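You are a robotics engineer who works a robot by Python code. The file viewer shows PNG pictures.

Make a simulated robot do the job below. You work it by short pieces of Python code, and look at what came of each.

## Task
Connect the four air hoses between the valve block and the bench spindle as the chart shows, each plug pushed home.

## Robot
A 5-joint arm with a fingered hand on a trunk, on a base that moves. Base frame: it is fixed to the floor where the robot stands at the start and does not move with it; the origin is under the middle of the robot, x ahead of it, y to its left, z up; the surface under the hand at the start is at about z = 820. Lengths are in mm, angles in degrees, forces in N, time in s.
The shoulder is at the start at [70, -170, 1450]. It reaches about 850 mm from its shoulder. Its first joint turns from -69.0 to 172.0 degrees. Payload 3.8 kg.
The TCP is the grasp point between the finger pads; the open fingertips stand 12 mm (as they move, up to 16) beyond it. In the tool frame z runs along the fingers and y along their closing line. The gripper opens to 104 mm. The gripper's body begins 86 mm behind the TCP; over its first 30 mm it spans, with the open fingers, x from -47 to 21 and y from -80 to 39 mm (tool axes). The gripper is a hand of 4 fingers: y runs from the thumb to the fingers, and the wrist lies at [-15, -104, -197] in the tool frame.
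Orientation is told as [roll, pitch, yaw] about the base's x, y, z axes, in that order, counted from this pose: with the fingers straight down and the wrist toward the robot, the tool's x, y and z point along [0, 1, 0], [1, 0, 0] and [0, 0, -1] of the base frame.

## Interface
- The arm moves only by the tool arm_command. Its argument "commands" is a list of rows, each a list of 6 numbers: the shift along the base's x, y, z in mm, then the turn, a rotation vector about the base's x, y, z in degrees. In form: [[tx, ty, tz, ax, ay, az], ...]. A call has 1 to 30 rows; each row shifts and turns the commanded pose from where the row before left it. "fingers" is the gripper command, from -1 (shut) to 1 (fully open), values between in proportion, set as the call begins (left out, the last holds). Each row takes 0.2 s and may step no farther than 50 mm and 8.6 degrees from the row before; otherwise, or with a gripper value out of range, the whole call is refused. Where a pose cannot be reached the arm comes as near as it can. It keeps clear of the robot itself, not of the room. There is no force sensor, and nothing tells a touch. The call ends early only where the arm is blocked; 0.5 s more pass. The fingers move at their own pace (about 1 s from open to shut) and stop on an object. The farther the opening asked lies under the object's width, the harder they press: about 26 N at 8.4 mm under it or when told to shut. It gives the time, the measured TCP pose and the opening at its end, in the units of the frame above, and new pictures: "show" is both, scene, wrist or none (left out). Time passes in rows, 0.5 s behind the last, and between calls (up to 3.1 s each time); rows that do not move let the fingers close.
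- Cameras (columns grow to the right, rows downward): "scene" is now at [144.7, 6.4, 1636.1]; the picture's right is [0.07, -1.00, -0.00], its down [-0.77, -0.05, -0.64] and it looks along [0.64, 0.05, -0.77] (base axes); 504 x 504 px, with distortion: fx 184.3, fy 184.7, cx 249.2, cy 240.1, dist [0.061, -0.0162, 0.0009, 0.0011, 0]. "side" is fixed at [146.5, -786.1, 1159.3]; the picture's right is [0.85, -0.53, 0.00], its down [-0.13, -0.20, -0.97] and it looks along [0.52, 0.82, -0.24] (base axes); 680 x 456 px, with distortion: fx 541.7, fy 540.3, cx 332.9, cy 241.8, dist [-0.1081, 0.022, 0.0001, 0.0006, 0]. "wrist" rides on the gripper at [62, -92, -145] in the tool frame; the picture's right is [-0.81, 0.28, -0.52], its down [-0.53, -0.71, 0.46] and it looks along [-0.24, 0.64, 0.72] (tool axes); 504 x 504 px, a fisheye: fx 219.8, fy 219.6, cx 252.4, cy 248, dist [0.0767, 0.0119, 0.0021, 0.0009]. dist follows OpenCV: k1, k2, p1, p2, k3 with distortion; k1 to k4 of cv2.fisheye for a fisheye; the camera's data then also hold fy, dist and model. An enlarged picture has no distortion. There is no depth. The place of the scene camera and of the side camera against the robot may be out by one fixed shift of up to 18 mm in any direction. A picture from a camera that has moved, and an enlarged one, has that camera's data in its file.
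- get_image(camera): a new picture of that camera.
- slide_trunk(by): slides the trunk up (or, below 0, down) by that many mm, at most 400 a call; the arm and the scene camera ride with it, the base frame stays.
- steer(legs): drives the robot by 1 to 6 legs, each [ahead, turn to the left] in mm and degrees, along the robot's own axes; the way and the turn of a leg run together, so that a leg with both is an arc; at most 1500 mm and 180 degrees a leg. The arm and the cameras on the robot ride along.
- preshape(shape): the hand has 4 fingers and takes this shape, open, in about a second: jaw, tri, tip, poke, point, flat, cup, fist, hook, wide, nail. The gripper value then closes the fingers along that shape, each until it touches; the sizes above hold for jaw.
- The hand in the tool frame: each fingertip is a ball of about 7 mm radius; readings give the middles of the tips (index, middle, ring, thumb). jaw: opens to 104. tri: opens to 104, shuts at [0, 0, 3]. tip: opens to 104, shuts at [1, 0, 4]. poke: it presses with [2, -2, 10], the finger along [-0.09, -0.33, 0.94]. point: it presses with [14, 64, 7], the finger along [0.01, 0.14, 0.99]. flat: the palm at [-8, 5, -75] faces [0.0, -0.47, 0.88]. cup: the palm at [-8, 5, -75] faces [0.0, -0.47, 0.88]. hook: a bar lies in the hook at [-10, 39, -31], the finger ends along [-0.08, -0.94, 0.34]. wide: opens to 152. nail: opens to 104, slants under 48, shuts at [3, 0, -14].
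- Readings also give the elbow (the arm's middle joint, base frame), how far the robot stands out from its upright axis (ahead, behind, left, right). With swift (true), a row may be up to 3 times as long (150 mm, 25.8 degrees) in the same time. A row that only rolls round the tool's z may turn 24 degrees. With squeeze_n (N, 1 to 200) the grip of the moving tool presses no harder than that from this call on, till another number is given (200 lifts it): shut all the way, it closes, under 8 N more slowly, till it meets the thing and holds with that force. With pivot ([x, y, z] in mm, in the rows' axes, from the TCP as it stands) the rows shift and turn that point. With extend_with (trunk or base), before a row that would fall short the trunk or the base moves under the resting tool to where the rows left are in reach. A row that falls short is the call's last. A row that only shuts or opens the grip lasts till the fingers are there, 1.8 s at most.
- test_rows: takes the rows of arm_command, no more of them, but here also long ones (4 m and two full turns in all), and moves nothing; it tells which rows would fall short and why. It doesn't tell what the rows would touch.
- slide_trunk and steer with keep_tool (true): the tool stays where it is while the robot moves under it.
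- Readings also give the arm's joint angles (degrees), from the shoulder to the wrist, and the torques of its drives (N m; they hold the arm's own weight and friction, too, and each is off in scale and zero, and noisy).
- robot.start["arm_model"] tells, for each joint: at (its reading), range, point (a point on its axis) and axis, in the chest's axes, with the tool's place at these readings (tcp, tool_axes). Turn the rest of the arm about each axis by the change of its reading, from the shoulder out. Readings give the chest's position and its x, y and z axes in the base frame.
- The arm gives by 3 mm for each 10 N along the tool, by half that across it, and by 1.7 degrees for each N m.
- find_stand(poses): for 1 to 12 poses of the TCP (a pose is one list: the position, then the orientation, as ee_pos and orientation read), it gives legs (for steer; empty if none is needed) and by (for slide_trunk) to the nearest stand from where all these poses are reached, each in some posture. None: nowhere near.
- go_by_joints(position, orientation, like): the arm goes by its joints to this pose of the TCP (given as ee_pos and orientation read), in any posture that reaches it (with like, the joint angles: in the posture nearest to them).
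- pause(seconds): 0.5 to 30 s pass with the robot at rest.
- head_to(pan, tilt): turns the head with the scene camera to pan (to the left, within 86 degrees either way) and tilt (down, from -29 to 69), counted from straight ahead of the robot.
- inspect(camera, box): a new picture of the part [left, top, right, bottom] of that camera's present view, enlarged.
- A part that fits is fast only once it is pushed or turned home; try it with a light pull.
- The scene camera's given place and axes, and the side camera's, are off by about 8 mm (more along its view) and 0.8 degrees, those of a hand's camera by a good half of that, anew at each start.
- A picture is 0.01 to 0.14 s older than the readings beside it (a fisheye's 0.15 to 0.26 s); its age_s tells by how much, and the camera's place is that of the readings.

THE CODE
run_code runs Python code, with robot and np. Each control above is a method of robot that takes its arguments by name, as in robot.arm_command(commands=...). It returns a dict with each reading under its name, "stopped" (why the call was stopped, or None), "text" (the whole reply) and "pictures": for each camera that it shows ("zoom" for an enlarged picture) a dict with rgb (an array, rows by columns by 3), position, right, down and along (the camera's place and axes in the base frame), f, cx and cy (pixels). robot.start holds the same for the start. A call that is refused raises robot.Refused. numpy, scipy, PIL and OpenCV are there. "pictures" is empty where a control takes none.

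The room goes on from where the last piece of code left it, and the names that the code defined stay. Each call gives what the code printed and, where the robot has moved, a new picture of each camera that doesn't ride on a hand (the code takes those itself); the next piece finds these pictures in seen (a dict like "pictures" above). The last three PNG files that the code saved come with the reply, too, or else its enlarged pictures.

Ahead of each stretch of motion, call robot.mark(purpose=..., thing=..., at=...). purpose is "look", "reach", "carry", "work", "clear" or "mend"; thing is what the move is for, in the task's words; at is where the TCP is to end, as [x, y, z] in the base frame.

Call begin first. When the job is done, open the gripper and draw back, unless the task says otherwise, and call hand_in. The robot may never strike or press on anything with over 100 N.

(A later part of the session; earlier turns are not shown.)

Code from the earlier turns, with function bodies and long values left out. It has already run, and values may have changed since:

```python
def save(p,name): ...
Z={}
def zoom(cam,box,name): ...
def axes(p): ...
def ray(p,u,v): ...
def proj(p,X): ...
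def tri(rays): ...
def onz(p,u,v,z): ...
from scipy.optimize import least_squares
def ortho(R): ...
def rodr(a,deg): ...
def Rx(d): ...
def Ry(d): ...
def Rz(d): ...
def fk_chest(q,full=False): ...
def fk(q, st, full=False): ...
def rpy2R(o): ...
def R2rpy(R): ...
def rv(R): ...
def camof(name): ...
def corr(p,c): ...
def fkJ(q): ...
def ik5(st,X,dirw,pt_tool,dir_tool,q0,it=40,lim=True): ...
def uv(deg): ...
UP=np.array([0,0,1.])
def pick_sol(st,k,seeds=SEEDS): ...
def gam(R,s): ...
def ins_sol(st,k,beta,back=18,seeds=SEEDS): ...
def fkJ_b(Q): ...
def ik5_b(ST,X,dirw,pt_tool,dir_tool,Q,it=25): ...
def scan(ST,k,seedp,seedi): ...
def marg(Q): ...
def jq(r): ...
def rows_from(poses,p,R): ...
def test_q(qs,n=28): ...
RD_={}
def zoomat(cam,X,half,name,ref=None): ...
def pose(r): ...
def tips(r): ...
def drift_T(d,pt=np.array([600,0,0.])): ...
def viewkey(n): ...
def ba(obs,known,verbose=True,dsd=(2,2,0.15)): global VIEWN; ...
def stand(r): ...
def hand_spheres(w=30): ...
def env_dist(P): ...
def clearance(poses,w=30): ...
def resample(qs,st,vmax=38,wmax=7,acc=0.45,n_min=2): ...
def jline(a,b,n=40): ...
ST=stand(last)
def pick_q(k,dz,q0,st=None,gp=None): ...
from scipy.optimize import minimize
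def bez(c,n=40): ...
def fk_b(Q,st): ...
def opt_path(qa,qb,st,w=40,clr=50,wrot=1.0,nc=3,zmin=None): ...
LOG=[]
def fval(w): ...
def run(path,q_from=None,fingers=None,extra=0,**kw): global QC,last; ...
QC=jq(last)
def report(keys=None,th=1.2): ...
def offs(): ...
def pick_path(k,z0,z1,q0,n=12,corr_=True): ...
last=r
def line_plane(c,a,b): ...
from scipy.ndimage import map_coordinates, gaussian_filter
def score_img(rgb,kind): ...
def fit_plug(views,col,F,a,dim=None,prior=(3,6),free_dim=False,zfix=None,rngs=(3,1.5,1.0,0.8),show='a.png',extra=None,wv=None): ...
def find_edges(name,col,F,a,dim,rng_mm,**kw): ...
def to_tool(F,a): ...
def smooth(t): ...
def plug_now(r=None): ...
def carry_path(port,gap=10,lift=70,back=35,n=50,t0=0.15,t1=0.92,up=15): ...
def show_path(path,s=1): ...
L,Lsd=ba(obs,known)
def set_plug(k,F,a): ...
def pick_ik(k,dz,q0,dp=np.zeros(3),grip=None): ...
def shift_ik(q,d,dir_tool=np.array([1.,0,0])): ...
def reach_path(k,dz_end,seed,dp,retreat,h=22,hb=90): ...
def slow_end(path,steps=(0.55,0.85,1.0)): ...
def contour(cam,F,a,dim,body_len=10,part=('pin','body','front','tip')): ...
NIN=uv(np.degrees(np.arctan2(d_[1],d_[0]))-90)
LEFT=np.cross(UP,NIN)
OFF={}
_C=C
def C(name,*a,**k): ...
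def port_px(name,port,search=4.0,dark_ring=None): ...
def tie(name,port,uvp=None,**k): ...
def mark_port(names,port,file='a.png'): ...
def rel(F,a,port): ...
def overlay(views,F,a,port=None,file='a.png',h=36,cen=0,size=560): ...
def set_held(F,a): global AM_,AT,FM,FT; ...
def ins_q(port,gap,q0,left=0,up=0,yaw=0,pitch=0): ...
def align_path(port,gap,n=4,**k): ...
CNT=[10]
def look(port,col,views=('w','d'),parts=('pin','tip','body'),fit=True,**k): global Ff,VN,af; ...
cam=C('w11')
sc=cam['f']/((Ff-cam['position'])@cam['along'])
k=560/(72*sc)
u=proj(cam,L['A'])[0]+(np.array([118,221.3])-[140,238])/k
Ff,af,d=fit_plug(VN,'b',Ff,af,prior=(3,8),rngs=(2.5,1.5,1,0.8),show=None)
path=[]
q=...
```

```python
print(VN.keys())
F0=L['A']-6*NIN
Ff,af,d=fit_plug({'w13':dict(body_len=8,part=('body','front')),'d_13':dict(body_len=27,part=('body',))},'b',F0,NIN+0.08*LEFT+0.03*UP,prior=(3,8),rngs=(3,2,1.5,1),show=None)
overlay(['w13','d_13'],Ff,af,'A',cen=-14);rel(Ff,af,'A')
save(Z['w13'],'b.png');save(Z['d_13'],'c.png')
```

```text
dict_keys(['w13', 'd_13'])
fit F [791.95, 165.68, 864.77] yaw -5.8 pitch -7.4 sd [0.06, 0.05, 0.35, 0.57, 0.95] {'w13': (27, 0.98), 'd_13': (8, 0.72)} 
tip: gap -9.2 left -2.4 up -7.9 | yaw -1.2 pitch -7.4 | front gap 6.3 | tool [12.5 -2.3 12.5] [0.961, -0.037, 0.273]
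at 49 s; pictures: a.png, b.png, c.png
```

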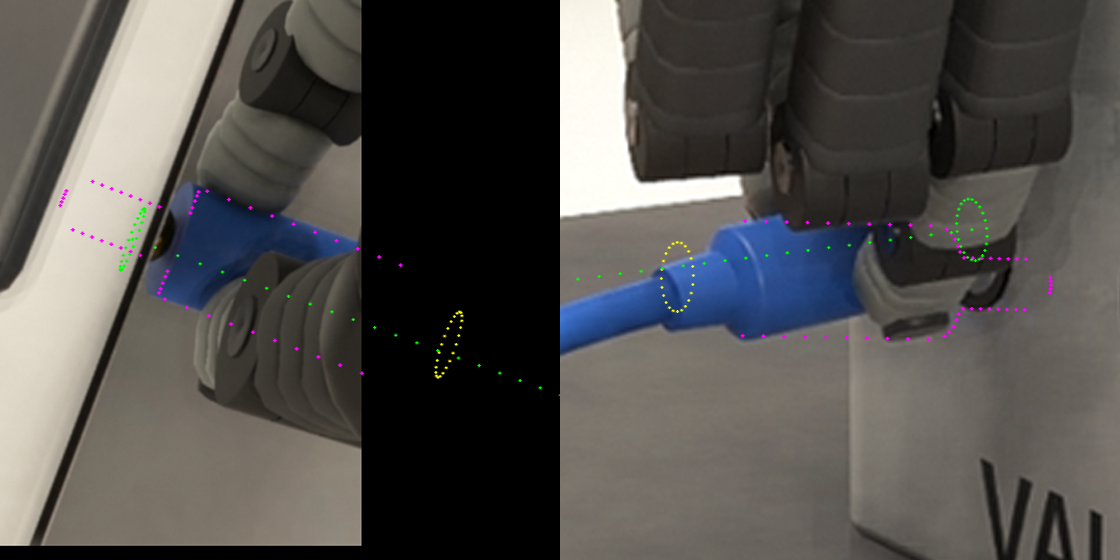

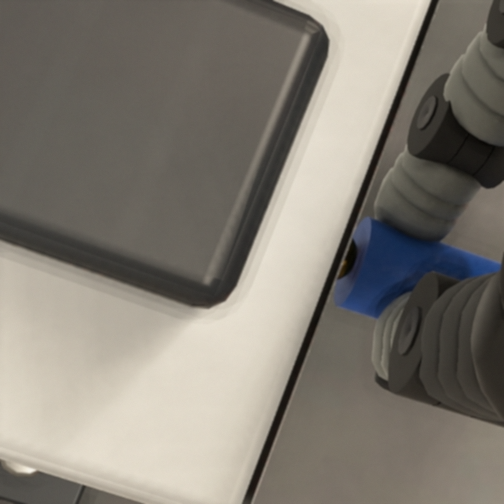

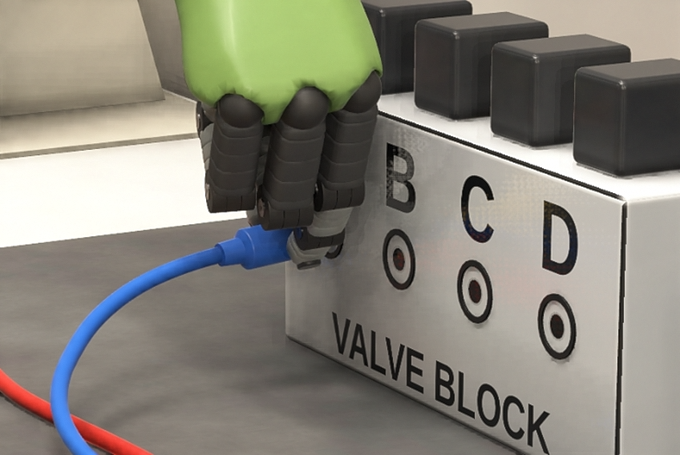

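```python
def in_port_fit(port,pts):
    def un(x):
        a=NIN+np.radians(x[1])*LEFT+np.radians(x[2])*UP;a/=np.linalg.norm(a);return L[port]+x[3]*LEFT+x[4]*UP-x[0]*a,a
    def res(x):
        F,a=un(x);return np.r_[np.concatenate([(proj(C(n),F-t*a)[0]-[u,v])/s for n,t,u,v,s in pts]),x[3:]/0.5,x[1:3]/10]
    s=least_squares(res,[5,0,0,0,0]);print('gap,yaw,pitch,left,up',s.x,'sd',np.sqrt(np.diag(np.linalg.inv(s.jac.T@s.jac))),s.fun);return un(s.x)
tie('d_13','B')
Ff,af=in_port_fit('A',[('d_13',37.5,220,254,1),('w13',0,352,266,6),('w13',18,470,301,6)])
overlay(['w13','d_13'],Ff,af,'A',cen=-14);rel(Ff,af,'A')
t=tips(last)[[0,3]]-L['A'];print(np.c_[t@NIN,t@LEFT,t[:,2]])
for qc,r_ in LOG[-5:]: print(r_['time_s'],r_['chest position'],r_['chest axes'][2],r_['robot x, y, heading'])
```

```text
tie d_13 B [398.3, 259.0] pred [399.1, 259.3] r 3.96 shift [ 0.2 -0.2 -0.1]
gap,yaw,pitch,left,up [ 6.8  1.1  4.9 -0.3 -0.1] sd [0.6 1.7 0.9 0.5 0.5] [ 0.8 -0.1  1.9  1.3 -0.8  1.4 -0.6 -0.2  0.1  0.5]
tip: gap -8.8 left -0.1 up 0.7 | yaw 1.1 pitch 4.8 | front gap 6.7 | tool [12.5 -5.8  8.4] [0.983, -0.159, 0.095]
[[-16.2 -12.7  -2.6]
 [-21.2   7.1   6.7]]
39.8 [116.7, 224.1, 1449.8] [-0.0001, -0.0002, 1.0] [113.3, 218.9, 29.8]
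44.2 [116.7, 224.1, 1449.8] [-0.0001, -0.0002, 1.0] [113.3, 218.9, 29.8]
45.5 [117.1, 224.2, 1449.8] [0.0002, -0.0002, 1.0] [113.3, 218.9, 29.8]
46.9 [116.3, 224.1, 1449.8] [-0.0004, -0.0002, 1.0] [113.3, 218.9, 29.8]
48.6 [112.1, 223.2, 1450.8] [-0.0023, 0.0, 1.0] [113.2, 218.9, 29.8]
at 49 s; pictures: a.png
```

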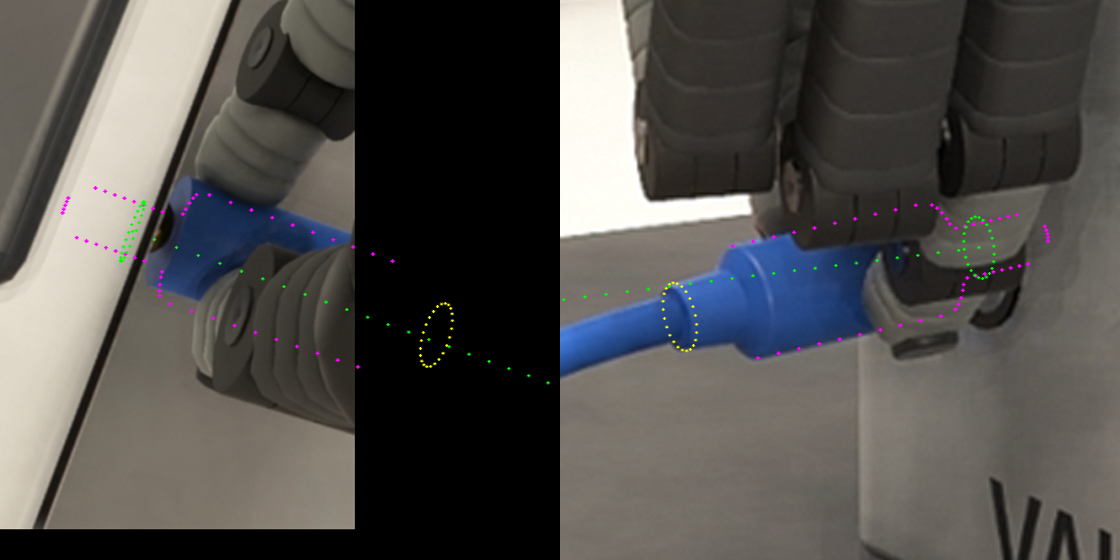

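```python
p,R=fk(QC,ST);mid=np.array([0.15,-3.7,4.05]);G=FM+((mid-FM)@AM_)*AM_;DPM=R@(G-mid);DPM+=NIN*((FM-np.array([17.3,-4.8,8.3]))@AM_);print('model offset',DPM)
GP2=np.array([0.3,-0.5,3.7])
def axis_q(port,back,beta,q0,s=1,left=0,up=0,dp=None):
    at=np.array([s*np.cos(np.radians(beta)),0,np.sin(np.radians(beta))]) if np.isscalar(beta) else beta
    q,e=ik5(ST,L[port]-back*NIN+left*LEFT+up*UP-(DPM if dp is None else dp),NIN,GP2,at,q0);assert e<0.05,e;return q
def back_of(q,port):
    p,R=fk(q,ST);t=p+R@GP2+DPM-L[port];return np.array([-t@NIN,t@LEFT,t[2]])
print(back_of(QC,'A'))
b0=back_of(QC,'A');a1=np.array([np.cos(np.radians(25)),0,np.sin(np.radians(25))]);path=[];q=QC
for bk,s in ((b0[0]+1.5,0),(b0[0]+5,0.05),(24,0.3),(32,0.55),(40,0.8),(45,1)):
    at=AM_+(a1-AM_)*s;at/=np.linalg.norm(at);q=axis_q('A',bk,at,q,left=b0[1]*(1-s),up=b0[2]*(1-s)-2.5*s);path.append(q);print(back_of(q,'A'),R2rpy(fk(q,ST)[1]))
print(clearance([fk(q,ST) for q in path],24))
robot.mark(purpose='work',thing='push blue plug into valve port A',at=fk(path[-1],ST)[0].round(0).tolist())
r=run(path,fingers=fval(23))
def peek(port,views=('w','d'),back=22):
    CNT[0]+=1;i=CNT[0];X=L[port]-back*NIN;names=[]
    import io,contextlib,os
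    with contextlib.redirect_stdout(io.StringIO()):
        if 'w' in views: zoomat('wrist',[X],56,f'w{i}');names.append(f'w{i}')
        if 'd' in views: zoomat('side',[X],56,f'd_{i}');names.append(f'd_{i}')
        if 's' in views: zoomat('scene',[X],42,f's_{i}');names.append(f's_{i}')
    for n in names: os.remove(n+'.png')
    overlay(names,L[port],NIN,port,cen=-back,h=42);t=tips(last)[[0,3]]-L[port];print(names,'tips(back,left,up)',np.c_[-t@NIN,t@LEFT,t[:,2]].round(1).tolist());return names
peek('A')
```

```text
model offset [-0.8 -1.5 -1.5]
[14.5 -3.1 -1. ]
[16.  -3.1 -1. ] [   7.2   23.7 -101.2]
[19.5 -2.9 -1. ] [   8.1   23.9 -100.9]
[24.  -2.1 -1.4] [ 12.4  25.4 -99.3]
[32.  -1.4 -1.8] [ 16.8  27.3 -97.7]
[40.  -0.6 -2.2] [ 21.3  29.6 -96. ]
[45.  -0.  -2.5] [ 25.   31.8 -94.6]
{'valve': (5.8, 0, 0), 'sol': (1.9, 0, 6), 'table': (32.0, 5, 1)}
t 50.4 stopped None ee [751.9, 167.2, 872.1] [24.9, 31.8, -94.7] w 22.1 meas-cmd [-0.5 -3.1  0. ] [0.06, 0.08, -0.06] dq [ 0.1  0.1 -0.2 -0.   0. ] chest [115.8, 223.7, 1450.6]
  tips [0.0, 19.0, 3.5] [-0.4, -19.8, 3.1] torq [10.2  7.3  4.   0.5  0.2]
{"joints allow a turn about the tool's z of": [0.0, 0.0]}
['w14', 'd_14'] tips(back,left,up) [[44.9, -18.2, -11.2], [45.4, 14.7, 9.4]]
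at 50 s; pictures: scene, side, a.png
```

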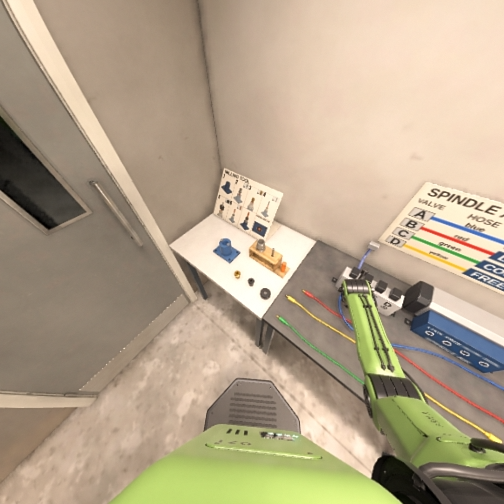

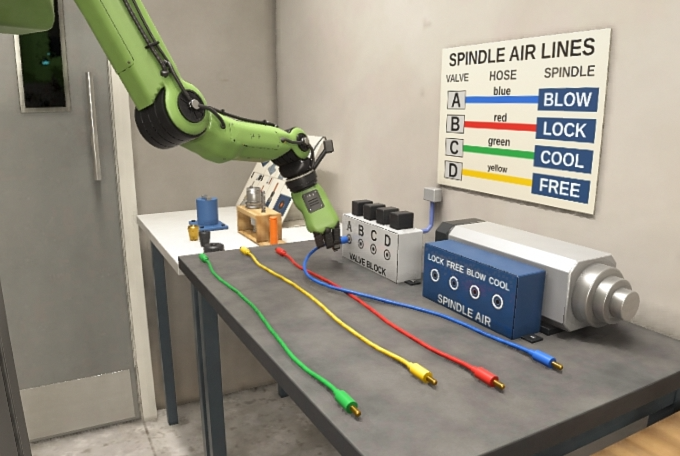

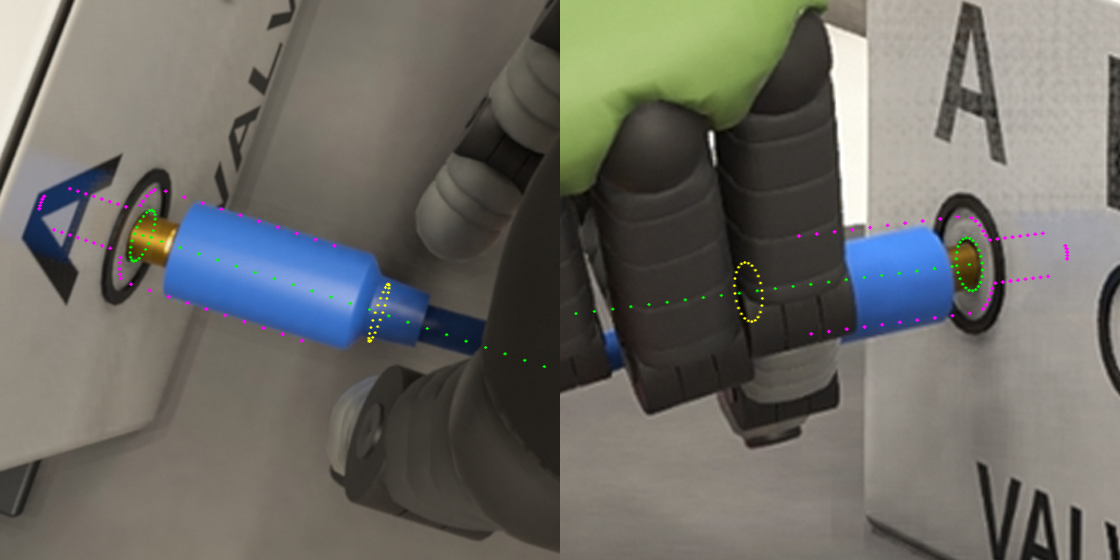

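```python
DPM=np.array([-0.6,-2.6,-0.6])
path=[];q=QC
for bk,up in ((45,-2.2),(45,-2.2),(44,-2),(41.5,-1.2),(38.5,-0.5),(35.5,0),(32.5,0),(30,0),(28,0)):
    q=axis_q('A',bk,25,q,up=up);path.append(q)
r=run(path,fingers=fval(4),squeeze_n=15);print(r['chest axes'][2]);peek('A')
```

```text
t 52.6 stopped None ee [759.4, 167.1, 870.8] [24.2, 31.2, -95.2] w 4.1 meas-cmd [-9.7 -3.  -2.9] [-0.23, 0.71, -0.2] dq [-0.6 -0.2  0.4 -0.7  0.2] chest [113.1, 223.3, 1449.8]
  tips [1.4, 10.1, 4.2] [-2.5, -9.4, 2.4] torq [18.5 12.   6.6  3.1  0.5]
{"joints allow a turn about the tool's z of": [0.0, 0.0]}
[-0.0025, 0.0, 1.0]
['w15', 'd_15'] tips(back,left,up) [[36.0, -10.2, -7.8], [40.1, 6.5, 2.3]]
at 53 s; pictures: scene, side, a.png
```

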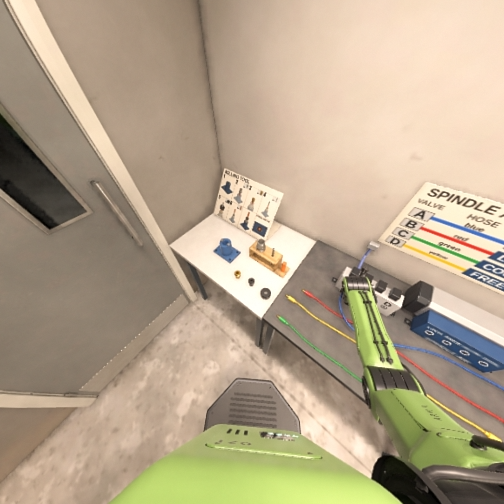

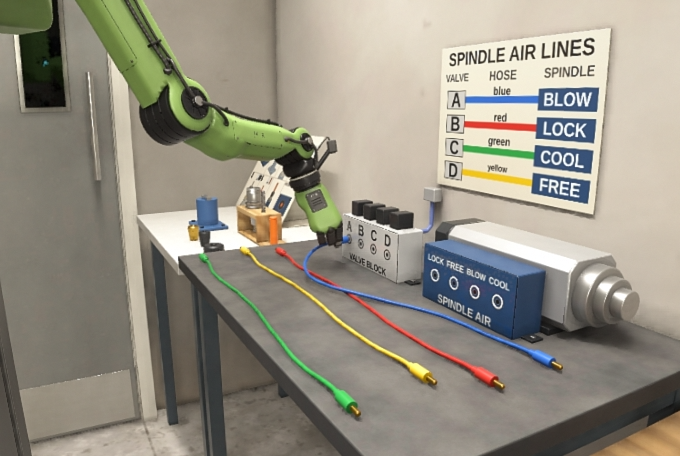

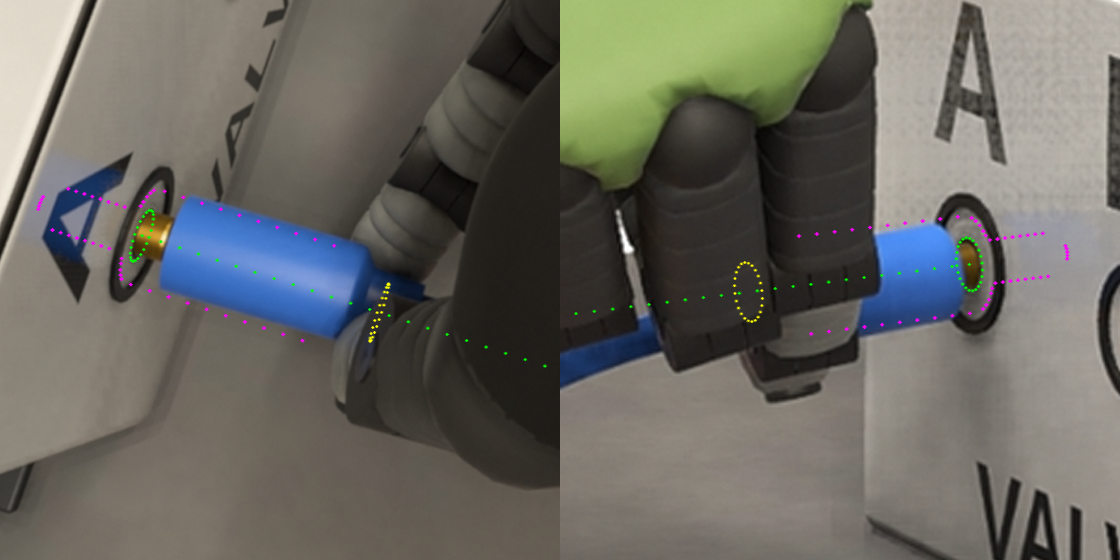

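```python
path=[];q=QC
for bk,up,lf in ((26,0.8,0.5),(24,1.5,1),(22,2,1.2),(20,2.5,1.4)):
    q=axis_q('A',bk,25,q,up=up,left=lf);path.append(q)
r=run(path);print(r['chest axes'][2]);peek('A')
```

```text
t 53.9 stopped None ee [775.1, 169.5, 873.2] [24.4, 31.2, -95.0] w 0.9 meas-cmd [-2.1 -1.4 -3. ] [-0.17, 0.53, -0.1] dq [ 0.   0.  -0.3 -0.2  0.1] chest [114.6, 223.2, 1449.6]
  tips [1.1, 12.8, 5.7] [-1.6, -13.7, 4.6] torq [14.1  9.1  4.7  1.2  0.2]
{"joints allow a turn about the tool's z of": [0.0, 0.0]}
[0.0001, -0.0001, 1.0]
['w16', 'd_16'] tips(back,left,up) [[20.1, -8.1, -8.1], [22.9, 14.6, 5.5]]
at 54 s; pictures: scene, side, a.png
```

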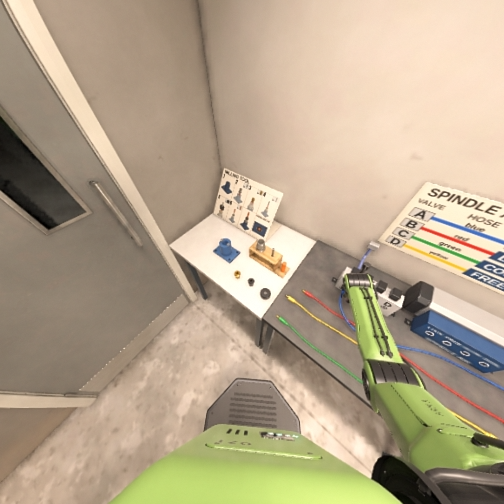

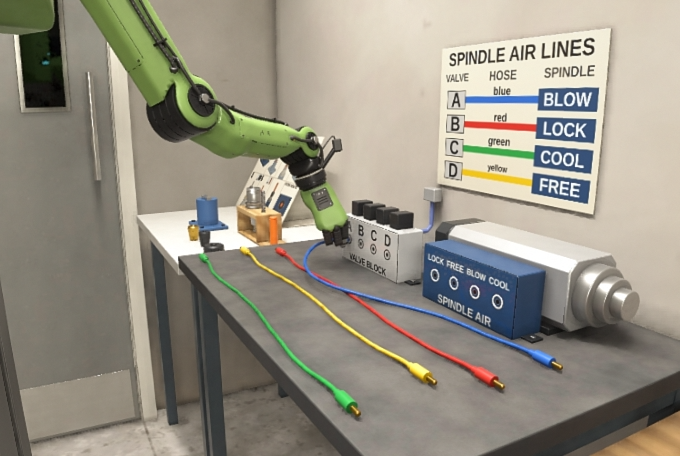

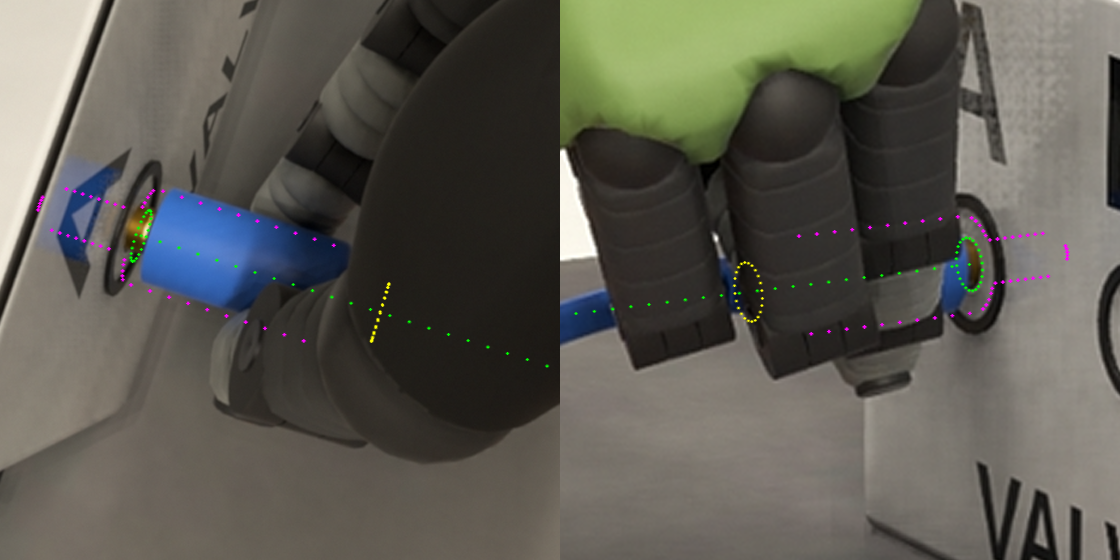

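```python
def ring_px(name,port,search=3.5):
    """middle of the port from its outer ring only (the pin may hide the disc)"""
    cam=_C(name);X=L[port];g=gaussian_filter(Z[name]['rgb'].astype(float).mean(2),0.7);sg=1 if port in 'ABCD' else -1
    ph=np.radians(np.arange(0,360,6));E=np.outer(np.cos(ph),LEFT)+np.outer(np.sin(ph),UP);c=proj(cam,X)[0];sc=cam['f']/((X-cam['position'])@cam['along'])
    rings={r:proj(cam,X+r*E-(0.5*NIN if r==RR_ else 0))-c for r in (RR_-1.9,RR_,RR_+1.9)}
    def val(u,r): return map_coordinates(g,(u+rings[r])[:,::-1].T,order=1,mode='nearest')
    def f(u):
        m=val(u,RR_);return np.clip(np.minimum(sg*(val(u,RR_-1.9)-m),sg*(val(u,RR_+1.9)-m)),0,200).mean()
    st=max(0.7,sc/5);gs=np.arange(-search*sc,search*sc+.1,st);best=max(((f(c+[x,y]),x,y) for x in gs for y in gs));u=c+best[1:]
    s=minimize(lambda u:-f(u),u,method='Nelder-Mead',options=dict(xatol=.02,initial_simplex=[u,u+[1,0],u+[0,1]]));return s.x,-s.fun
for RR_ in (8.6,9.0,9.4,9.8,10.2): print(RR_,ring_px('w10','A'),ring_px('d_p10','B'),ring_px('d_spin','FREE'))
print(port_px('w10','A')[0],port_px('d_p10','B')[0],port_px('d_spin','FREE')[0])
```

```text
8.6 (array([155.6, 173.2]), np.float64(15.625186385744396)) (array([478.2, 250.9]), np.float64(34.27844106129815)) (array([237.5, 191.2]), np.float64(57.2091137277648))
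9.0 (array([157.3, 171.6]), np.float64(15.069729814803988)) (array([478.5, 246.8]), np.float64(49.57011530275521)) (array([240.6, 193.1]), np.float64(78.56069883484652))
9.4 (array([157. , 173.7]), np.float64(15.570373560887917)) (array([477.9, 247.1]), np.float64(73.34292674658586)) (array([239.3, 193.3]), np.float64(121.08442539012104))
9.8 (array([158.2, 172.4]), np.float64(15.658997788201132)) (array([477.9, 247. ]), np.float64(68.25877765687595)) (array([239.4, 193.3]), np.float64(117.85605375708185))
10.2 (array([158.7, 172.8]), np.float64(15.446985105503279)) (array([478.5, 246.7]), np.float64(40.66832666454895)) (array([240.6, 193.2]), np.float64(70.16230726764746))
[165.4 173.2] [477.5 246.7] [239.8 194. ]
at 54 s; pictures: none, as the robot has not moved
```

```python
def ring_px(name,port,search=3.5):
    cam=_C(name);X=L[port];g=gaussian_filter(Z[name]['rgb'].astype(float).min(2) if port not in 'ABCD' else Z[name]['rgb'].astype(float).max(2),0.8);sg=1 if port in 'ABCD' else -1
    ph=np.radians(np.arange(0,360,5));E=np.outer(np.cos(ph),LEFT)+np.outer(np.sin(ph),UP);c=proj(cam,X)[0];sc=cam['f']/((X-cam['position'])@cam['along'])
    ring=proj(cam,X+9.6*E-0.15*NIN)-c;t=np.roll(ring,-1,0)-np.roll(ring,1,0);n=np.c_[t[:,1],-t[:,0]];n/=np.linalg.norm(n,axis=1)[:,None]
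    n*=np.sign((n*ring).sum(1))[:,None]
    wout=((proj(cam,X+10.5*E)-c-ring)*n).sum(1);off=(np.abs(wout)+0.75*sc)[:,None]*n
    def val(P): return map_coordinates(g,P[:,::-1].T,order=1,mode='nearest')
    def f(u):
        m=(val(u+ring)+val(u+ring+0.25*off)+val(u+ring-0.25*off))/3;return np.clip(sg*(val(u+ring+off)-m),-10,120).mean()+0.5*np.clip(sg*(val(u+ring-off)-m),-10,120).mean()
    st=max(0.7,sc/5);gs=np.arange(-search*sc,search*sc+.1,st);best=max(((f(c+[x,y]),x,y) for x in gs for y in gs));u=c+best[1:]
    s=minimize(lambda u:-f(u),u,method='Nelder-Mead',options=dict(xatol=.02,initial_simplex=[u,u+[1,0],u+[0,1]]));return s.x,-s.fun,c
print(ring_px('w10','A'),ring_px('d_p10','B'),ring_px('d_spin','FREE'),ring_px('w6','A'))
def tie(name,port,uvp=None,quiet=False,**k):
    if uvp is None: uvp,r,c=ring_px(name,port,**k)
    else: r=0;c=proj(_C(name),L[port])[0]
    o,d=ray(_C(name),*uvp);v=L[port]-o;OFF[name]=v-(v@d)*d
    if not quiet: print('tie',name,port,'score %.0f'%r,'shift',OFF[name])
def seat(port,col,names,gap=4,show=True,tieport=None,parts=('body','front'),bl=None,file='a.png'):
    V={}
    for n in names:
        tie(n,(tieport or {}).get(n[0],port));V[n]=dict(body_len=(bl or {}).get(n[0],12 if n[0]=='w' else 27),part=parts)
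    def ex(F,a):
        t=F+a*(-(F-L[port])@NIN)/(a@NIN)-L[port];return [t@LEFT/0.3,t[2]/0.3]
    F,a,d=fit_plug(V,col,L[port]-gap*NIN,NIN,prior=(4,5),rngs=(3,1.5,1,0.8),show=None,extra=ex)
    if show: overlay(names,F,a,port,cen=-10,h=30,file=file)
    rel(F,a,port);return F,a
seat('A','b',['w14','d_14'],6.5,file='a.png',bl={'w':26,'d':12});seat('A','b',['w15','d_15'],5,file='b.png',bl={'w':26,'d':12});seat('A','b',['w16'],4,file='c.png',bl={'w':10});
```

```text
(array([164.1, 173. ]), np.float64(98.81795298304259), array([161.8, 182.3])) (array([477.9, 246.8]), np.float64(149.3118737665767), array([478.2, 247. ])) (array([239.6, 193.1]), np.float64(177.44853966087442), array([240. , 194.4])) (array([152.9, 203.5]), np.float64(101.80533892993213), array([155.1, 203.4]))
tie w14 A score 103 shift [-0.8 -0.2 -0.3]
tie d_14 A score 104 shift [-0.   0.  -0.1]
fit F [791.35, 167.48, 869.97] yaw -3.5 pitch 4.3 sd [0.05, 0.06, 0.09, 0.2, 0.62] {'w14': (30, 0.19), 'd_14': (26, 0.21)} 
tip: gap -8.5 left 0.0 up 0.5 | yaw 1.1 pitch 4.3 | front gap 7.1 | tool [13.9  2.2  9. ] [0.929, -0.061, 0.366]
tie w15 A score 93 shift [-0.2  0.3 -0. ]
tie d_15 A score 94 shift [-0.  -0.  -0.1]
fit F [792.94, 167.25, 870.19] yaw -2.9 pitch 3.1 sd [0.05, 0.06, 0.09, 0.2, 0.61] {'w15': (30, 0.12), 'd_15': (26, 0.28)} 
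tip: gap -10.1 left 0.1 up 0.4 | yaw 1.7 pitch 3.1 | front gap 5.5 | tool [15.4  2.1  9.4] [0.92, -0.06, 0.388]
tie w16 A score 70 shift [-1.5  0.9 -0.3]
fit F [794.02, 167.4, 870.96] yaw -4.4 pitch -2.7 sd [0.16, 0.05, 0.3, 0.35, 1.68] {'w16': (30, 0.22)} 
tip: gap -11.2 left -0.1 up -0.4 | yaw 0.1 pitch -2.7 | front gap 4.4 | tool [16.6  1.5  9.4] [0.891, 0.016, 0.454]
at 54 s; pictures: a.png, b.png, c.png
```

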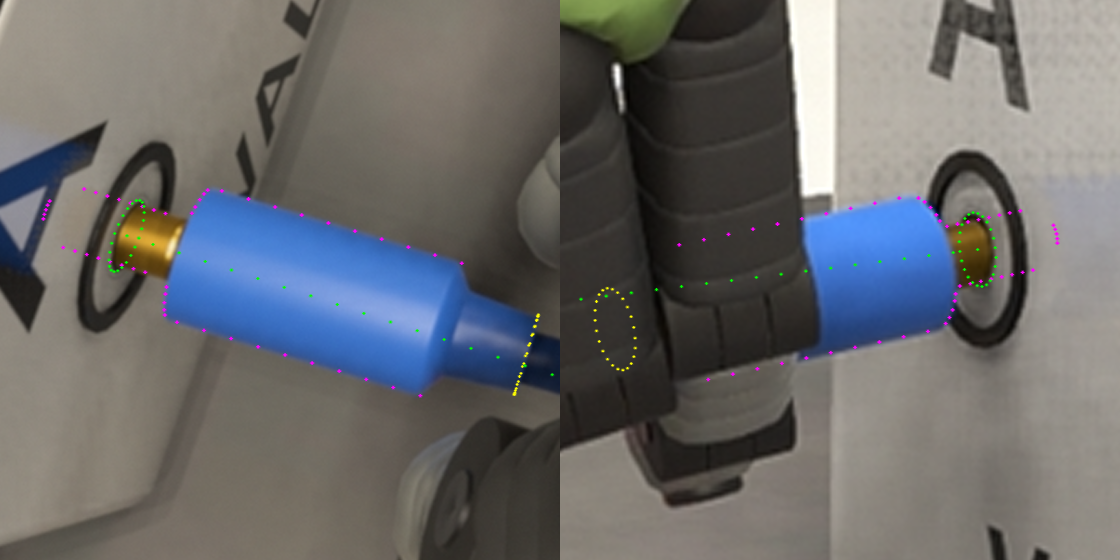

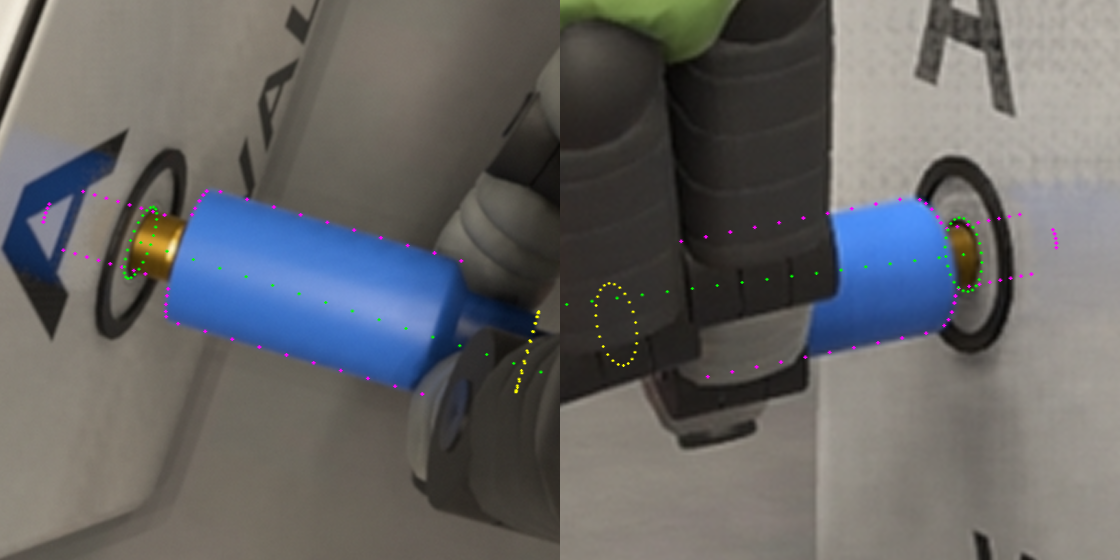

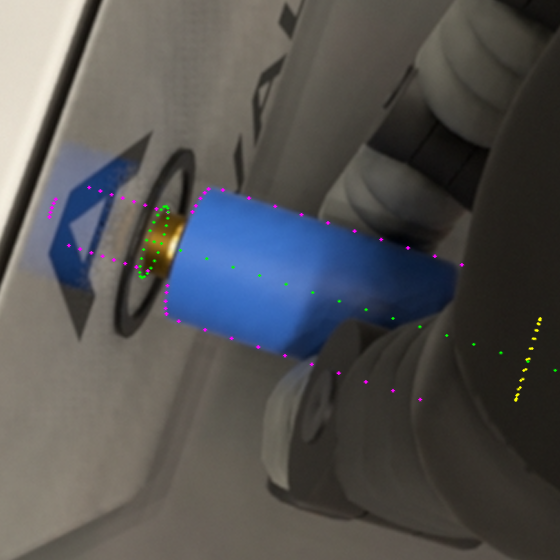

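```python
def true_pose(name):
    """tool pose at a wrist picture, corrected by that picture's tie to the port"""
    p,R=pose(RD_[name]);return p+OFF.get(name,0),R
def tips_rel(name,port):
    p,R=true_pose(name);t=np.array(RD_[name]['fingertips'])[[0,3]]@R.T+p-L[port];t=np.c_[-t@NIN,t@LEFT,t[:,2]];return t
for n,(qc,r_) in zip(('w14','w15','w16'),LOG[-3:]):
    t=tips_rel(n,'A');p,R=fk(qc,ST);c=p+R@GP2-L['A'];c=np.array([-c@NIN,c@LEFT,c[2]])
    print(n,t.round(1).tolist(),'mid',t.mean(0),'model cmd',c,'diff',t.mean(0)-c)
tie('w10','A');tie('w11','A',uvp=u)
for n in('w10','w11'):
    qc=[q for q,r_ in LOG if r_ is RD_[n]][0];t=tips_rel(n,'A');p,R=fk(qc,ST);c=p+R@np.array(RD_[n]['fingertips'])[[0,3]].mean(0)-L['A'];c=np.array([-c@NIN,c@LEFT,c[2]]);print(n,'mid',t.mean(0),'diff',t.mean(0)-c)
```

```text
w14 [[45.8, -18.5, -11.5], [46.2, 14.3, 9.1]] mid [46.  -2.1 -1.2] model cmd [44.3  1.5 -1. ] diff [ 1.7 -3.6 -0.2]
w15 [[36.2, -9.9, -7.9], [40.3, 6.8, 2.3]] mid [38.2 -1.6 -2.8] model cmd [27.6  2.6  0.6] diff [10.6 -4.2 -3.4]
w16 [[21.7, -7.3, -8.4], [24.5, 15.5, 5.2]] mid [23.1  4.1 -1.6] model cmd [19.6  4.   3.1] diff [ 3.5  0.  -4.7]
tie w10 A score 99 shift [-0.2  1.3 -0.2]
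tie w11 A score 0 shift [-1.4  0.4 -0. ]
w10 mid [45.7  2.1 -0.6] diff [ 1.  -0.2 -1.4]
w11 mid [37.4 -0.1  2.2] diff [ 2.1 -1.1 -0.1]
at 54 s; pictures: none, as the robot has not moved
```

```python
DPM=np.zeros(3)
def at_of(beta,ay=-0.15,s=1):
    c=np.sqrt(1-ay*ay);return np.array([s*c*np.cos(np.radians(beta)),ay,c*np.sin(np.radians(beta))])
path=[];q=QC
for bk,lf,up,ay in ((20.5,3.5,2,0),(24,3,1,-0.02),(31,2.5,0,-0.07),(37,2,-0.5,-0.12),(40,2,-0.7,-0.15)):
    q=axis_q('A',bk,at_of(25,ay),q,left=lf,up=up);path.append(q)
r=run(path,fingers=fval(21));n=peek('A')
F,a=seat('A','b',n,4.4,bl={'w':26,'d':12},show=False);t=tips_rel(n[0],'A');c=F-36*a-L['A'];print('tips',t.round(1).tolist(),'mid',t.mean(0),'collar',-c@NIN,c@LEFT,c[2])
```

```text
t 55.4 stopped None ee [756.6, 168.3, 872.3] [19.8, 31.0, -104.8] w 19.5 meas-cmd [-0.1 -2.4 -0.2] [0.04, -0.03, -0.15] dq [-0.   0.1 -0.1  0.2  0. ] chest [114.7, 223.2, 1449.6]
  tips [0.4, 18.1, 4.3] [-0.4, -18.2, 2.8] torq [11.9  6.4  3.2  0.4  0.1]
{"joints allow a turn about the tool's z of": [0.0, 0.0]}
['w17', 'd_17'] tips(back,left,up) [[42.4, -15.9, -11.0], [38.2, 14.4, 8.7]]
tie w17 A score 84 shift [ 1.6 -0.4  0.4]
tie d_17 A score 89 shift [-0.  -0.  -0.1]
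fit F [794.07, 167.27, 870.85] yaw -3.3 pitch -0.6 sd [0.05, 0.05, 0.08, 0.19, 0.54] {'w17': (30, 0.14), 'd_17': (30, 0.24)} 
tip: gap -11.3 left 0.1 up 0.1 | yaw 1.3 pitch -0.6 | front gap 4.4 | tool [32.4 -6.6 17.7] [0.884, -0.165, 0.437]
tips [[40.7, -16.1, -10.6], [36.6, 14.1, 9.1]] mid [38.7 -1.  -0.8] collar 40.34609968919283 -1.0845521025856164 0.617134254626535
at 55 s; pictures: scene, side, a.png
```

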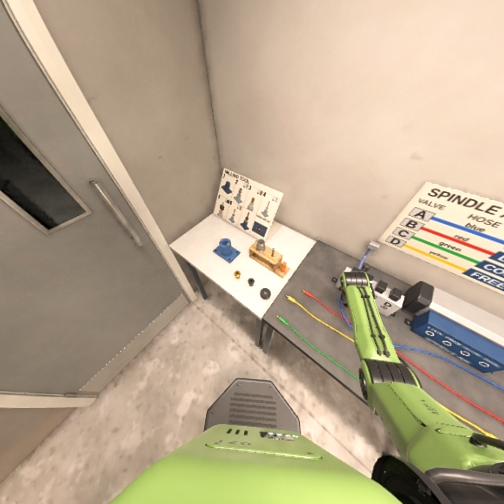

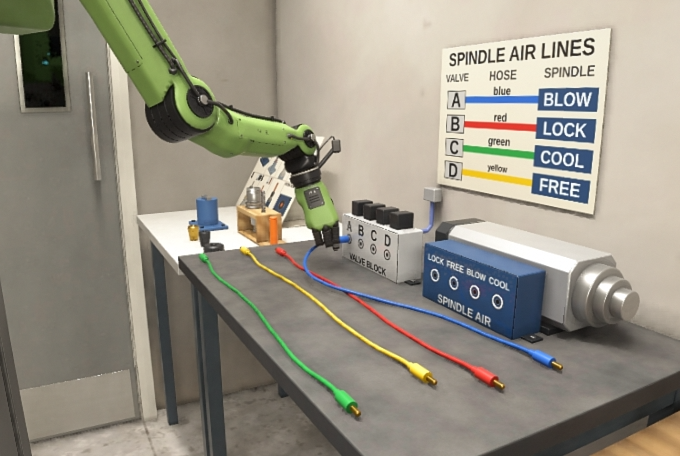

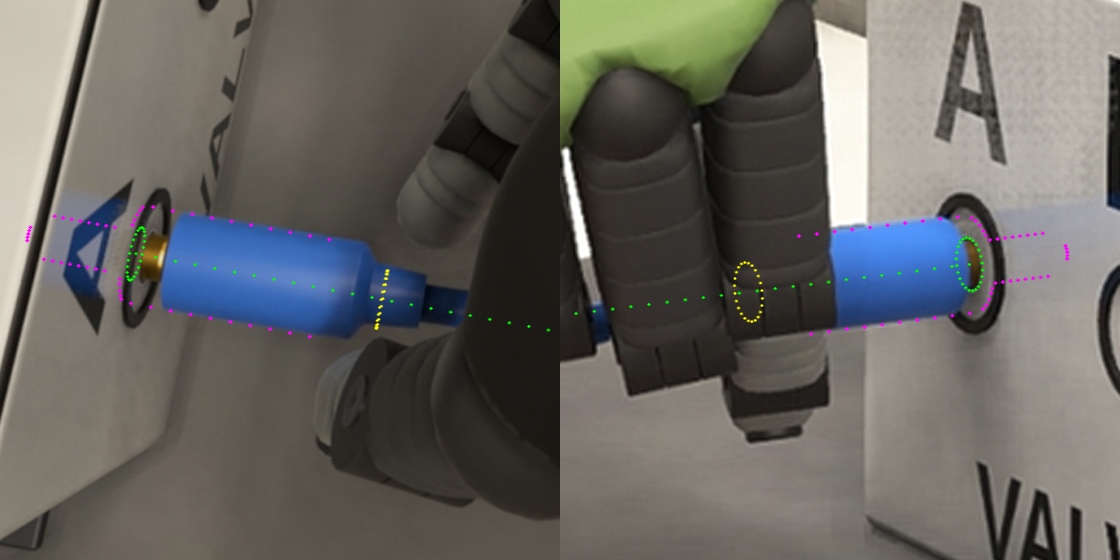

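```python
path=[];q=QC
for bk in (41.5,41.5,41.5,40,37,34,31,28,25,22):
    o=max(0,38-bk);q=axis_q('A',bk,at_of(25),q,left=2+0.07*o,up=0.3+0.3*o);path.append(q)
r=run(path,fingers=-1,squeeze_n=24);print(r['chest axes'][2]);n=peek('A')
F,a=seat('A','b',n[:1],3,bl={'w':20},show=False);t=tips_rel(n[0],'A');print('tips',t.round(1).tolist(),'mid',t.mean(0))
```

```text
t 57.7 stopped None ee [761.8, 168.2, 873.2] [18.8, 30.2, -105.6] w 0.0 meas-cmd [-12.9  -2.2  -5.1] [-0.29, 0.99, -0.45] dq [-0.8 -0.2  0.4 -0.9  0.4] chest [111.5, 224.3, 1451.1]
  tips [1.0, 10.5, 6.2] [-5.8, -6.2, 2.5] torq [22.3 12.2  8.7  4.2  0.5]
{"joints allow a turn about the tool's z of": [0.0, 0.0]}
[-0.0031, -0.0001, 1.0]
['w18', 'd_18'] tips(back,left,up) [[34.9, -8.7, -7.5], [39.8, 6.3, 2.1]]
tie w18 A score 79 shift [-2.2  2.  -0.4]
fit F [793.93, 167.2, 870.76] yaw -2.5 pitch -0.4 sd [0.15, 0.05, 0.29, 0.24, 1.55] {'w18': (30, 0.17)} 
tip: gap -11.1 left 0.2 up 0.1 | yaw 2.1 pitch -0.4 | front gap 4.5 | tool [27.6 -5.4 15.7] [0.883, -0.192, 0.427]
tips [[37.2, -6.9, -7.9], [42.1, 8.1, 1.6]] mid [39.6  0.6 -3.1]
at 58 s; pictures: scene, side, a.png
```

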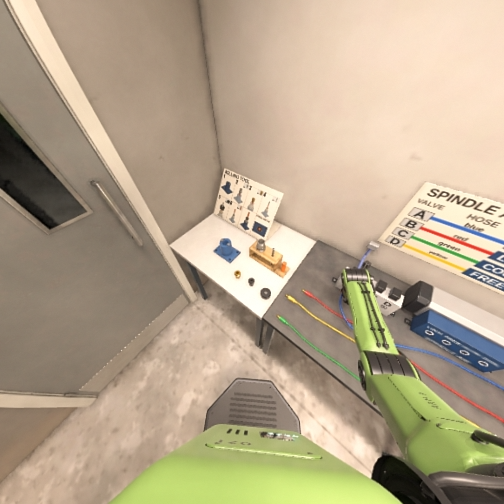

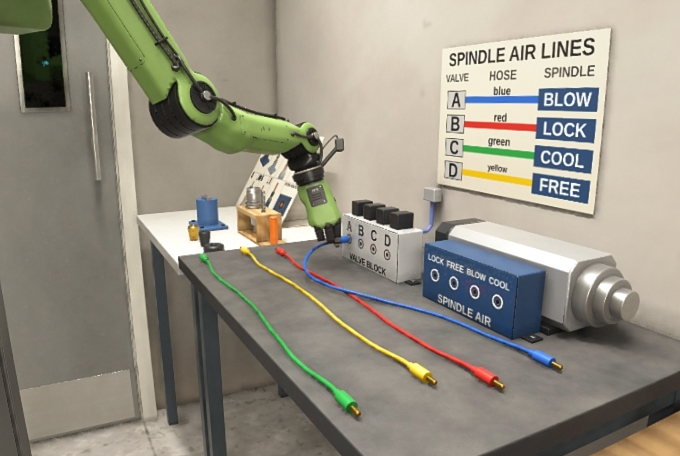

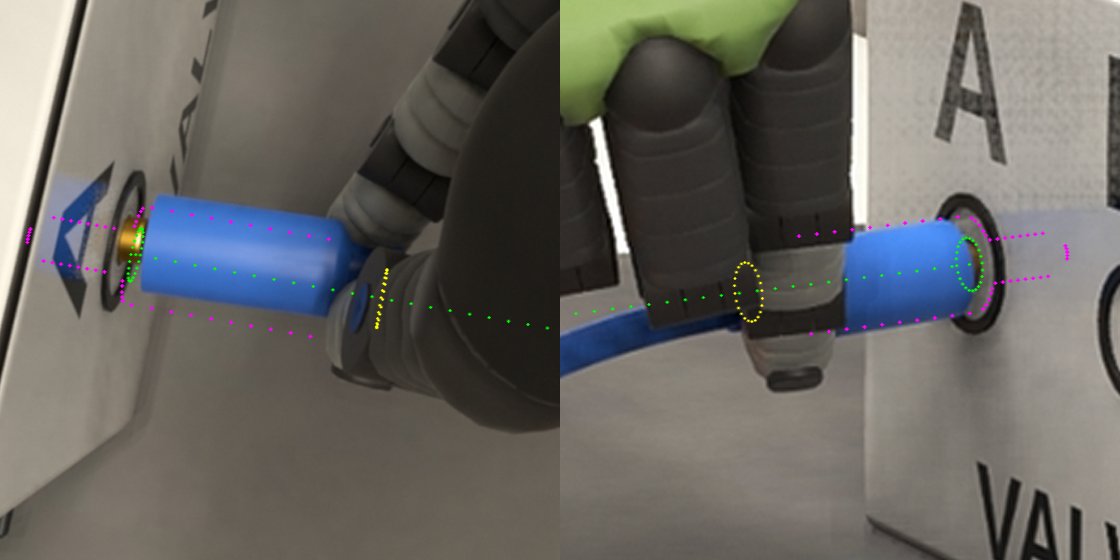

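```python
path=[];q=QC
for bk,up in ((20.5,7),(18.5,8.5),(16.5,9.5),(15,10.2)):
    q=axis_q('A',bk,at_of(25),q,left=2.8,up=up);path.append(q)
r=run(path);print(r['chest axes'][2]);n=peek('A')
F,a=seat('A','b',n[:1],3,bl={'w':20},show=False);t=tips_rel(n[0],'A');print('tips',t.round(1).tolist(),'mid',t.mean(0))
```

```text
t 58.7 stopped None ee [765.4, 167.1, 876.1] [18.4, 29.8, -105.6] w 0.0 meas-cmd [-16.3  -2.4  -7.4] [-0.38, 1.41, -0.25] dq [-0.9 -0.3  0.3 -0.9  0.2] chest [111.8, 224.7, 1451.0]
  tips [1.0, 10.5, 6.2] [-5.8, -6.2, 2.5] torq [25.6 15.4 10.4  5.   0.6]
{"joints allow a turn about the tool's z of": [0.0, 0.0]}
[-0.003, 0.0001, 1.0]
['w19', 'd_19'] tips(back,left,up) [[31.3, -9.5, -4.5], [36.1, 5.5, 4.9]]
tie w19 A score 68 shift [-0.8  0.7 -0.1]
fit F [798.0, 166.57, 870.76] yaw -1.6 pitch -2.5 sd [0.18, 0.06, 0.28, 0.3, 2.16] {'w19': (27, 0.24)} 
tip: gap -15.2 left 0.1 up -0.5 | yaw 3.0 pitch -2.5 | front gap 0.4 | tool [27.2 -4.5 18.2] [0.87, -0.188, 0.456]
tips [[32.2, -8.9, -4.7], [37.0, 6.1, 4.8]] mid [34.6 -1.4  0.1]
at 59 s; pictures: scene, side, a.png
```

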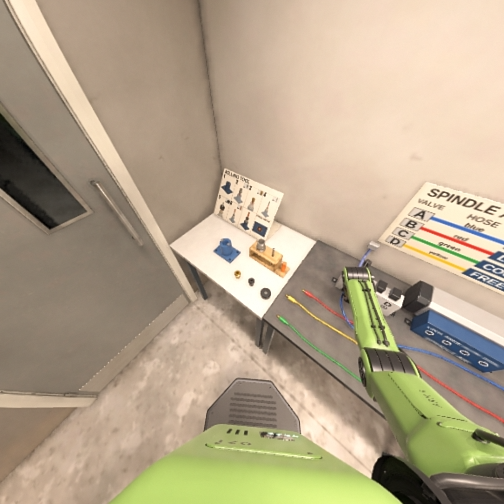

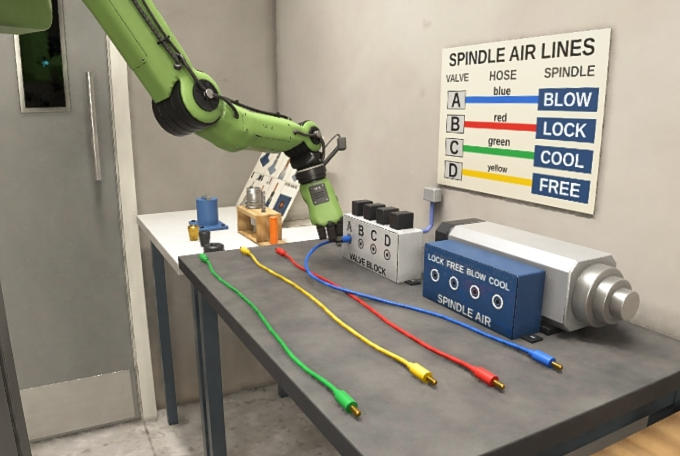

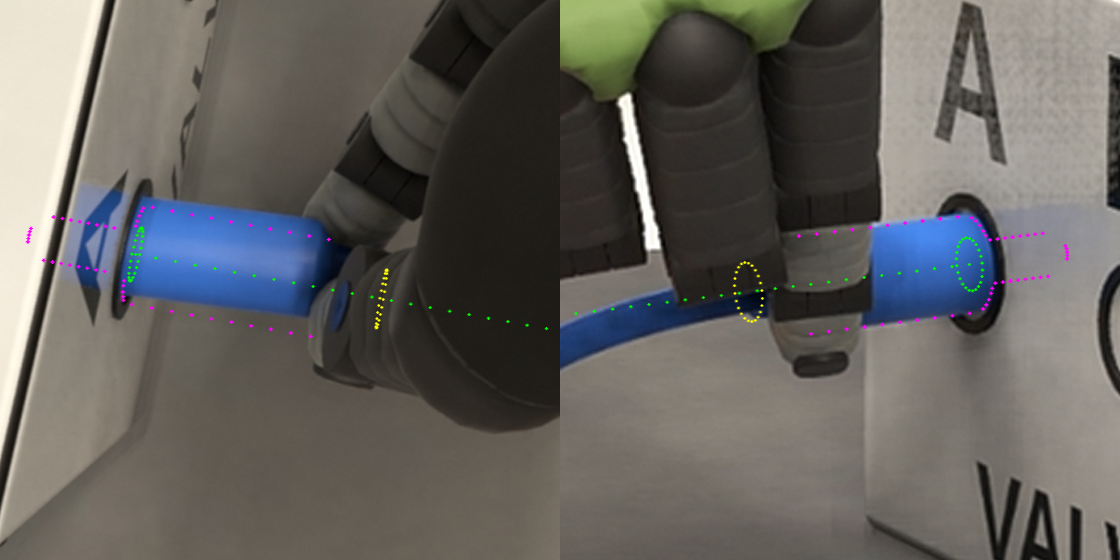

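```python
path=[];q=QC
for bk in (20,27,33,37,40):
    o=max(0,34.5-bk);q=axis_q('A',bk,at_of(25),q,left=2+0.04*o,up=0.3+0.5*o);path.append(q)
robot.mark(purpose='work',thing='light pull on blue plug in port A',at=fk(path[-1],ST)[0].round(0).tolist())
r=run(path,fingers=-1,squeeze_n=12);print(r['chest axes'][2]);n=peek('A')
F,a=seat('A','b',n[:1],0.5,bl={'w':20},show=False);t=tips_rel(n[0],'A');print('tips',t.round(1).tolist(),'mid',t.mean(0))
zoomat('scene',[L['rL'],L['yL'],L['gL']],46,'s_20');zoomat('side',[L['rL'],L['yL']],56,'d_20b');
```

```text
t 60.2 stopped None ee [761.7, 169.6, 873.1] [20.0, 31.0, -104.5] w 0.0 meas-cmd [ 5.  -1.1 -0.4] [0.03, -0.2, 0.04] dq [ 0.6  0.1 -0.8  0.5 -0.1] chest [117.9, 223.0, 1450.3]
  tips [1.6, 7.8, 5.6] [-2.6, -8.6, 3.7] torq [ 7.8  3.9  2.3 -0.8 -0.1]
{"joints allow a turn about the tool's z of": [0.0, 0.0]}
[0.0014, -0.0004, 1.0]
['w20', 'd_20'] tips(back,left,up) [[34.2, -5.3, -5.6], [36.3, 9.1, 3.2]]
tie w20 A score 65 shift [-0.6  2.  -0.1]
fit F [798.16, 167.19, 870.65] yaw -4.2 pitch -2.7 sd [0.2, 0.07, 0.28, 0.29, 2.12] {'w20': (30, 0.12)} 
tip: gap -15.4 left 0.0 up -0.7 | yaw 0.3 pitch -2.7 | front gap 0.3 | tool [31.8 -4.6 17.5] [0.878, -0.128, 0.461]
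tips [[34.9, -3.4, -5.7], [37.0, 11.0, 3.1]] mid [36.   3.8 -1.3]
s_20 5.56 times;  1024.0 [[319.9, 190.3], [227.6, 218.5], [178.0, 329.7]]
d_20b 6.02 times;  3259.7 [[445.8, 231.3], [233.5, 223.7]]
at 60 s; pictures: scene, side, a.png, s_20.png, d_20b.png
```

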